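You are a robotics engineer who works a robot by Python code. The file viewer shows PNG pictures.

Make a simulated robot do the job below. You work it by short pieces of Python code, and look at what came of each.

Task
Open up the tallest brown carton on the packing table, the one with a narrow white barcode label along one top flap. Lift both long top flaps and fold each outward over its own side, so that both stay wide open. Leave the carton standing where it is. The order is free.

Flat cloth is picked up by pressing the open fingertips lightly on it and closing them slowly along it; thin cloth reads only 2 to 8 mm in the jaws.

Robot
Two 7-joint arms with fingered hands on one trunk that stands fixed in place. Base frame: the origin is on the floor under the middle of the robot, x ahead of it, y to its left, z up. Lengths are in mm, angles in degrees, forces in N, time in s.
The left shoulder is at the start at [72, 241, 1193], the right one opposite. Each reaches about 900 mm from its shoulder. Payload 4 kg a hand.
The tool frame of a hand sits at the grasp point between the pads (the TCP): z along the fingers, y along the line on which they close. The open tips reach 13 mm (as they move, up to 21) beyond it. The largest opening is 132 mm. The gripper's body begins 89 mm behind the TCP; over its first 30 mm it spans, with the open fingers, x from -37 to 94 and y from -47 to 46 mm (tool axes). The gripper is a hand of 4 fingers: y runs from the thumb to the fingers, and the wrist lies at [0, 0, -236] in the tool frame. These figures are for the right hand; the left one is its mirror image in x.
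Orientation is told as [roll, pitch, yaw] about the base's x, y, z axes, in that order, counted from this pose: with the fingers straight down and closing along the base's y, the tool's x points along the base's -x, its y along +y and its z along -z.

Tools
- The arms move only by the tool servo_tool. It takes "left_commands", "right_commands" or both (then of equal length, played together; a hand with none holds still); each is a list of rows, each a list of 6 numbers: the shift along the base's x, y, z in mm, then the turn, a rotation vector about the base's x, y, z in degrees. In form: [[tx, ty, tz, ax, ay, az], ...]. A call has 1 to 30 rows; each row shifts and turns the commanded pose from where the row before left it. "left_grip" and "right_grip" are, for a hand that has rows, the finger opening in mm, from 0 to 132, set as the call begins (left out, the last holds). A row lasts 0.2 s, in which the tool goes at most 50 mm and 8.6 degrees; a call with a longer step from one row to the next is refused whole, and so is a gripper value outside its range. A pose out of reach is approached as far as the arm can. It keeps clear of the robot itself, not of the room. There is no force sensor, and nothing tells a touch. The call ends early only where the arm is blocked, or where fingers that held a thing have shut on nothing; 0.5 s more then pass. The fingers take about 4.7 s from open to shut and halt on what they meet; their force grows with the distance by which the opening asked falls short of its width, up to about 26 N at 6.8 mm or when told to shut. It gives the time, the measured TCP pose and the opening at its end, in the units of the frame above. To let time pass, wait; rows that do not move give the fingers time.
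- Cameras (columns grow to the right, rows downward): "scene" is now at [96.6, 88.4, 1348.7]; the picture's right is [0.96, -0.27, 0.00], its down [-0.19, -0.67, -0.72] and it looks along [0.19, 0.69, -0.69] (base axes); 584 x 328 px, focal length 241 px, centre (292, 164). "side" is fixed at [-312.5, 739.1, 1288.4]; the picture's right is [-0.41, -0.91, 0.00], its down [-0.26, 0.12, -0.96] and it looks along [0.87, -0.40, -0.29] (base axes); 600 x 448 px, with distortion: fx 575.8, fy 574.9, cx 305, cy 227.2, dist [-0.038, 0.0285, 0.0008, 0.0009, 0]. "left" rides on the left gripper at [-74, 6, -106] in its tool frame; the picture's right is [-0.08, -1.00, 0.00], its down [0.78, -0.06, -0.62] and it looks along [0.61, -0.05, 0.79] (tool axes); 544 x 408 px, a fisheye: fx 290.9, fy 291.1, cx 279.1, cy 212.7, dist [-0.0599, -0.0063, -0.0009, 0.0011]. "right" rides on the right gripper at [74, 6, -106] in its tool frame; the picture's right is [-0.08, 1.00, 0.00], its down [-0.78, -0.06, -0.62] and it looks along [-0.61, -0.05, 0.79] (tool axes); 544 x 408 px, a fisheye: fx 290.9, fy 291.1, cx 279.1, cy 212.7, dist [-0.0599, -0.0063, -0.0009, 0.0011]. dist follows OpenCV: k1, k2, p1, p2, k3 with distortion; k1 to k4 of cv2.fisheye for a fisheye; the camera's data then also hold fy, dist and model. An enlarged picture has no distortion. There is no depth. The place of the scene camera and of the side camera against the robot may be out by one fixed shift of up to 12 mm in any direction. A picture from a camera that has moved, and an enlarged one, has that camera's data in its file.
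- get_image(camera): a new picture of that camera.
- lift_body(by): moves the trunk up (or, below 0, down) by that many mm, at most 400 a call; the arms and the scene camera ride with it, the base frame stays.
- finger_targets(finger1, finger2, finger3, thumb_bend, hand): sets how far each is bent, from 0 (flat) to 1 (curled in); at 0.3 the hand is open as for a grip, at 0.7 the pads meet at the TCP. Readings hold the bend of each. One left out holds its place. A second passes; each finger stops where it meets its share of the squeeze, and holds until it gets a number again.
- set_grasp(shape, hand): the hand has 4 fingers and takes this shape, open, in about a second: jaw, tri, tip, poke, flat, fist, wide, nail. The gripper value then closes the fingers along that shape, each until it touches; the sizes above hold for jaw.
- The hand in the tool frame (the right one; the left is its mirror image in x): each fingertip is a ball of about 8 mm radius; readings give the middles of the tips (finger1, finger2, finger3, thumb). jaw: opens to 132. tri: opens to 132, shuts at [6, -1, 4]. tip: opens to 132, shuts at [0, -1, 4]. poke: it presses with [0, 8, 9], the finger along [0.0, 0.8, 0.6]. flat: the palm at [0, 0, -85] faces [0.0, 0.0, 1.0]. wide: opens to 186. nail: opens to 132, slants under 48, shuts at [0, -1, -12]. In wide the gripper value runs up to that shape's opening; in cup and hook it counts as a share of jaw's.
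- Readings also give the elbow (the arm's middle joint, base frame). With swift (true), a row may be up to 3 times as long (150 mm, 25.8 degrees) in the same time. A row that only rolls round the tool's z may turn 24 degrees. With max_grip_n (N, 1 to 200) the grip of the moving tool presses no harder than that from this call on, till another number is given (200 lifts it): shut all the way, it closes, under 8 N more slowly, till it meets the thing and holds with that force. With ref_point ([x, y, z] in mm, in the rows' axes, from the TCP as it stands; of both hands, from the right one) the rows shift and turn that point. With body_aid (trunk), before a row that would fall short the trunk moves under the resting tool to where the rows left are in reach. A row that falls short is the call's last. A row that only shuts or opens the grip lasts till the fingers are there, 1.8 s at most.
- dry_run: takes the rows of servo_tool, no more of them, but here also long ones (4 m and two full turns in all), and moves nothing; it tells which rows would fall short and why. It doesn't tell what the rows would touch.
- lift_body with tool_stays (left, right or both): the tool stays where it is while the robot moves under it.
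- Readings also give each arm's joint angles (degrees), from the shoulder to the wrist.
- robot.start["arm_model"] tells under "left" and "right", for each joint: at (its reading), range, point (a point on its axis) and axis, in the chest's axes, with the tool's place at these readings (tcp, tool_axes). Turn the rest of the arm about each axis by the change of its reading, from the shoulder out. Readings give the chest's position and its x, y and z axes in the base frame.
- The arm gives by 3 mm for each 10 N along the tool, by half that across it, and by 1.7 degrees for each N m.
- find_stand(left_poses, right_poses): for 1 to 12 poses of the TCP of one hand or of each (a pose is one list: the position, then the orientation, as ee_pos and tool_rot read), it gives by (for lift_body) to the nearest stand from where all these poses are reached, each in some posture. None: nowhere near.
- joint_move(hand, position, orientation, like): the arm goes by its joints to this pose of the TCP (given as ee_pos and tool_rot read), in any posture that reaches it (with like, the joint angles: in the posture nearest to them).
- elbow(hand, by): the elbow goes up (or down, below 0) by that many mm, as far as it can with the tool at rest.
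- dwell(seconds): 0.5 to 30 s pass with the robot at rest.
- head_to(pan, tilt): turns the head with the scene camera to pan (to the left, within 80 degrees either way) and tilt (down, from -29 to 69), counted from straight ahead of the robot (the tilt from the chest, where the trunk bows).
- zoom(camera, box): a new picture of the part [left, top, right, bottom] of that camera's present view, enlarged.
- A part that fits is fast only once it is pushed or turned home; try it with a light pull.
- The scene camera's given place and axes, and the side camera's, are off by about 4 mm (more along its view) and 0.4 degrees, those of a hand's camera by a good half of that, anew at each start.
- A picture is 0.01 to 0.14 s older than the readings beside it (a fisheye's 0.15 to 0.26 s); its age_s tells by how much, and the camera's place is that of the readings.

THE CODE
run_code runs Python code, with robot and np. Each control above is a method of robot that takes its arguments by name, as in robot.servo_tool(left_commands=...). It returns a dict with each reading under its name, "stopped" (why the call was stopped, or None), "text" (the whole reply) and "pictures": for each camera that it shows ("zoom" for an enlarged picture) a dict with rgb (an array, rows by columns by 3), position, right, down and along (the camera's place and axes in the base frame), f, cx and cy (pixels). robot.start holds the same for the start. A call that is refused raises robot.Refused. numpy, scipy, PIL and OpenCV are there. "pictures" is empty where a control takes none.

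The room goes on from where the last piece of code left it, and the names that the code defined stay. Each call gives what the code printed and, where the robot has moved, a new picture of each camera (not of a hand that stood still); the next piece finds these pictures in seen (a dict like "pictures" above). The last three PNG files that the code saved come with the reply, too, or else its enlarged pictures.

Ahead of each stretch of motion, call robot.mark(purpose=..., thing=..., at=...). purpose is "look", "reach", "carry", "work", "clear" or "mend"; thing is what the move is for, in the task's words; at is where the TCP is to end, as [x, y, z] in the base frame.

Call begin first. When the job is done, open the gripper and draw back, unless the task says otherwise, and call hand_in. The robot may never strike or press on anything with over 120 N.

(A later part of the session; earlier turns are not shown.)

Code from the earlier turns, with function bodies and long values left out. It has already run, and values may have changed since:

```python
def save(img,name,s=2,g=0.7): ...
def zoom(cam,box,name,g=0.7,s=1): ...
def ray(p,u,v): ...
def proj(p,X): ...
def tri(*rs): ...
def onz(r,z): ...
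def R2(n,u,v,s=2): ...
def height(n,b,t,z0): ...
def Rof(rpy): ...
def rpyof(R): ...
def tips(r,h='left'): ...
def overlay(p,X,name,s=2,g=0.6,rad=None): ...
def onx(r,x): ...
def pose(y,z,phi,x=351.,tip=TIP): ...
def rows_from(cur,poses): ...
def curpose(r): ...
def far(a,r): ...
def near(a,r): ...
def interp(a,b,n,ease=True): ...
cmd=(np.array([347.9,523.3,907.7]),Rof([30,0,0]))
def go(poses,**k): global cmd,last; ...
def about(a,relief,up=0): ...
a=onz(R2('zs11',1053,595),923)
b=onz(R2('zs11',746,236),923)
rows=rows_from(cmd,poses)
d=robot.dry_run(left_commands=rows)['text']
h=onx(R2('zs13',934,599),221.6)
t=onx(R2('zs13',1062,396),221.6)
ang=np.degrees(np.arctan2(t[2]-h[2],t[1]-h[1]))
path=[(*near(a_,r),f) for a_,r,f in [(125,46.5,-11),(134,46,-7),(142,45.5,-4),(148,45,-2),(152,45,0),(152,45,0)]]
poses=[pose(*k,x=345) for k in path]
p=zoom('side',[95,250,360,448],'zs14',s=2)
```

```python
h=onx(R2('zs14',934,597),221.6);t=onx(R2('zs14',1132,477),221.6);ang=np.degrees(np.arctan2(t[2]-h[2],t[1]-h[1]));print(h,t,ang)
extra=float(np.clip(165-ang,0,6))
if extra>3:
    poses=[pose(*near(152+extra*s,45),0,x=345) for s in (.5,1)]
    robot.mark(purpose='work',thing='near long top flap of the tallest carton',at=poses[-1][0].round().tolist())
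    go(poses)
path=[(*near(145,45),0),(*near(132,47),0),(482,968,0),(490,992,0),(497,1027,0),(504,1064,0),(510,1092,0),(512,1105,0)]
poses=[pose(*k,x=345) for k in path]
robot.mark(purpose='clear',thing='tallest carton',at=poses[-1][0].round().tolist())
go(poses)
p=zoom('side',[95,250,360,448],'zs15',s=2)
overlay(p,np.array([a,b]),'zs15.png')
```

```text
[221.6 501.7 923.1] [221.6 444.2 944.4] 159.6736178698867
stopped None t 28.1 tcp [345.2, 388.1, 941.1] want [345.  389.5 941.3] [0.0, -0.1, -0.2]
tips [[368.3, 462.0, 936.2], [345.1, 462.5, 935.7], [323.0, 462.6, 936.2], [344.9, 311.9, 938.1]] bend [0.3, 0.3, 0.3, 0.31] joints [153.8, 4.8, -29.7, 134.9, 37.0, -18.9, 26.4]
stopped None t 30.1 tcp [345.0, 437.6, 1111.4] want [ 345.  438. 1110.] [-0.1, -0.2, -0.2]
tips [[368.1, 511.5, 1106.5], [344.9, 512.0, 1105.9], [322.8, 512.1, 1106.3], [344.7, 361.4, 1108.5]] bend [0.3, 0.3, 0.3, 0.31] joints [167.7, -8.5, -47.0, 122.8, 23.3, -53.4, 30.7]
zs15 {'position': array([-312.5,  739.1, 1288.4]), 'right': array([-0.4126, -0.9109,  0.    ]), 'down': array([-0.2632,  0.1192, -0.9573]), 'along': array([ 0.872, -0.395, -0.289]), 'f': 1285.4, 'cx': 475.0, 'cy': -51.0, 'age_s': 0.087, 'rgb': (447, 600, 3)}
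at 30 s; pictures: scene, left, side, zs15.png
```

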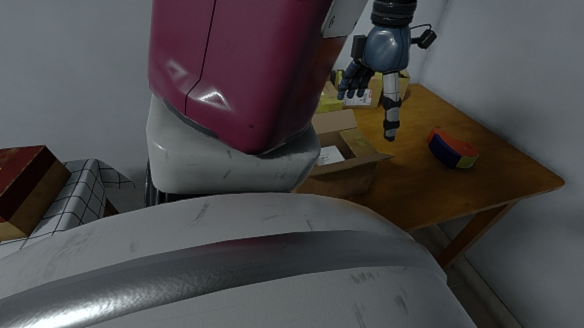

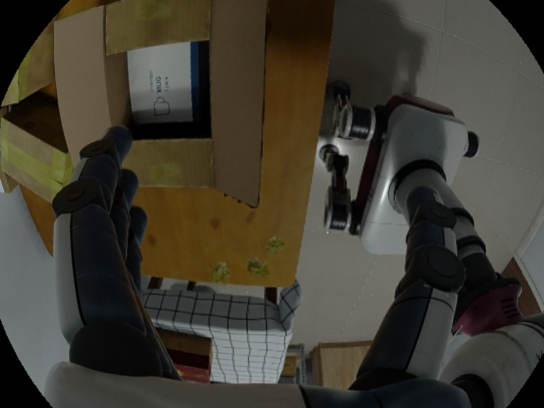

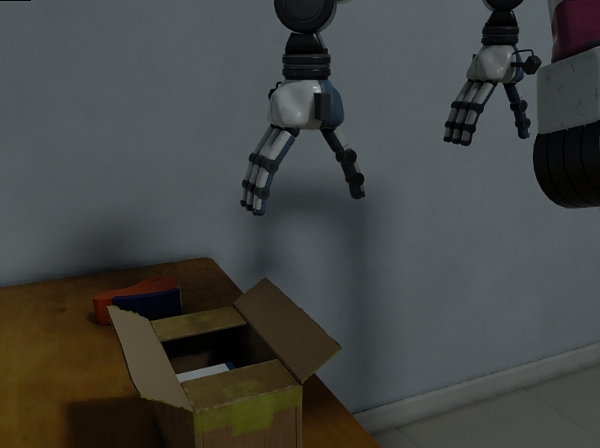

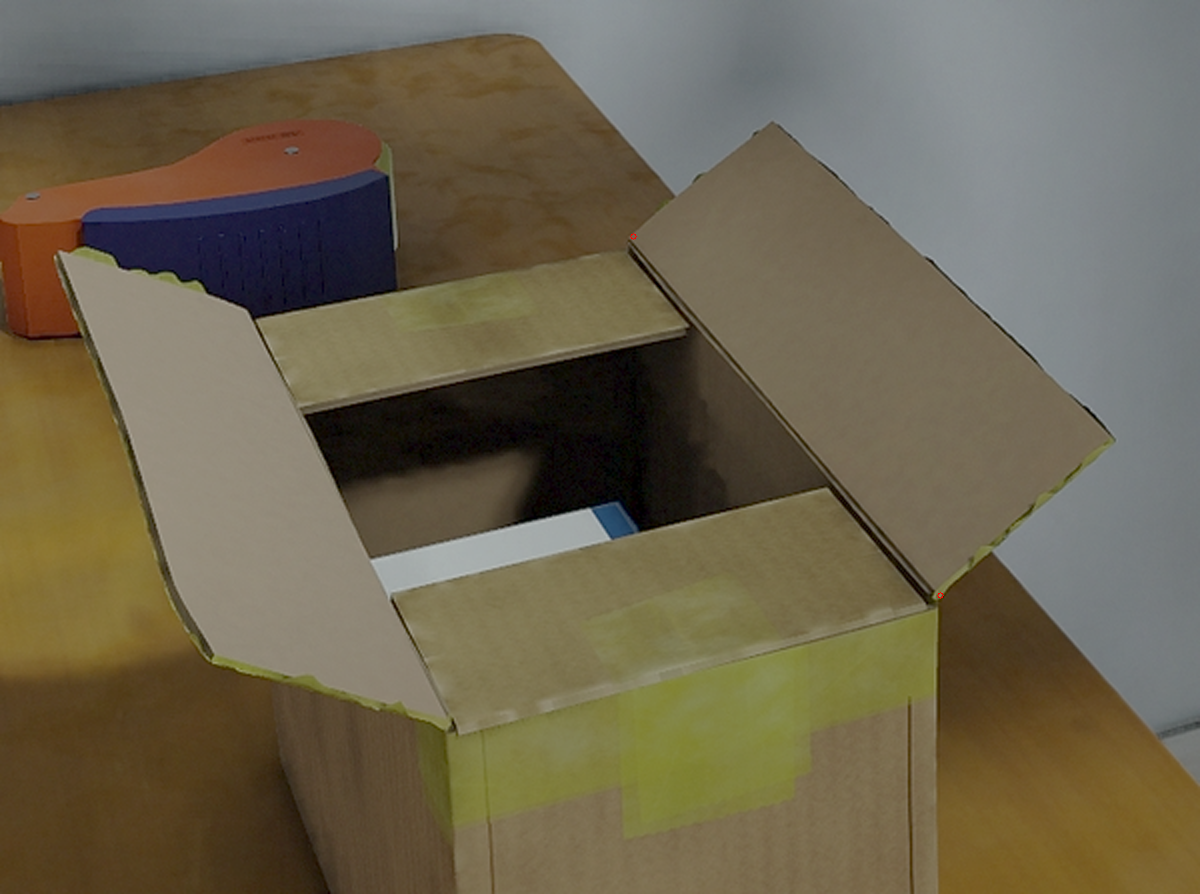

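```python
import time; time.sleep(2)
p=zoom('side',[95,250,360,448],'zs16',s=2)
h=onx(R2('zs15',934,597),221.6);t=onx(R2('zs15',1113,439),221.6);print('near',np.degrees(np.arctan2(t[2]-h[2],t[1]-h[1])))
h2=onx(R2('zs15',449,724),219.6);t2=onx(R2('zs15',212,659),219.6);print('far',np.degrees(np.arctan2(t2[2]-h2[2],h2[1]-t2[1])))
print('shift',(a+b)/2-np.array([(227.4+474.4)/2,502.35,923]),'yaw',np.degrees(np.arctan2(b[1]-a[1],b[0]-a[0])))
overlay(p,np.array([h,t,h2,t2]),'zs16.png')
```

```text
zs16 {'position': array([-312.5,  739.1, 1288.4]), 'right': array([-0.4126, -0.9109,  0.    ]), 'down': array([-0.2632,  0.1192, -0.9573]), 'along': array([ 0.872, -0.395, -0.289]), 'f': 1285.4, 'cx': 475.0, 'cy': -51.0, 'age_s': 0.087, 'rgb': (447, 600, 3)}
near 146.6960167887651
far 148.6851316655294
shift [-5.3  -0.55  0.  ] yaw 0.9240453527727062
at 30 s; pictures: zs16.png
```

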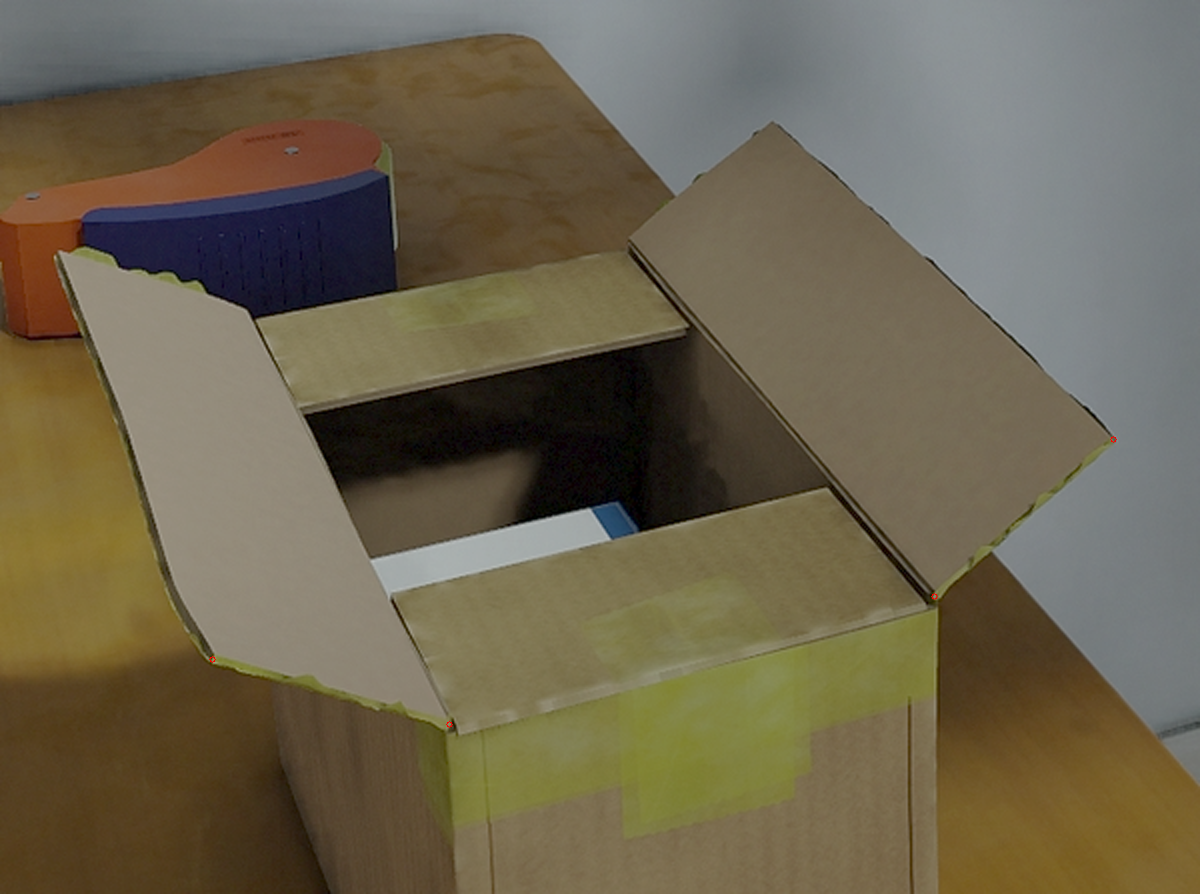

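Request:
hand_in()

```text
Handed in.
```

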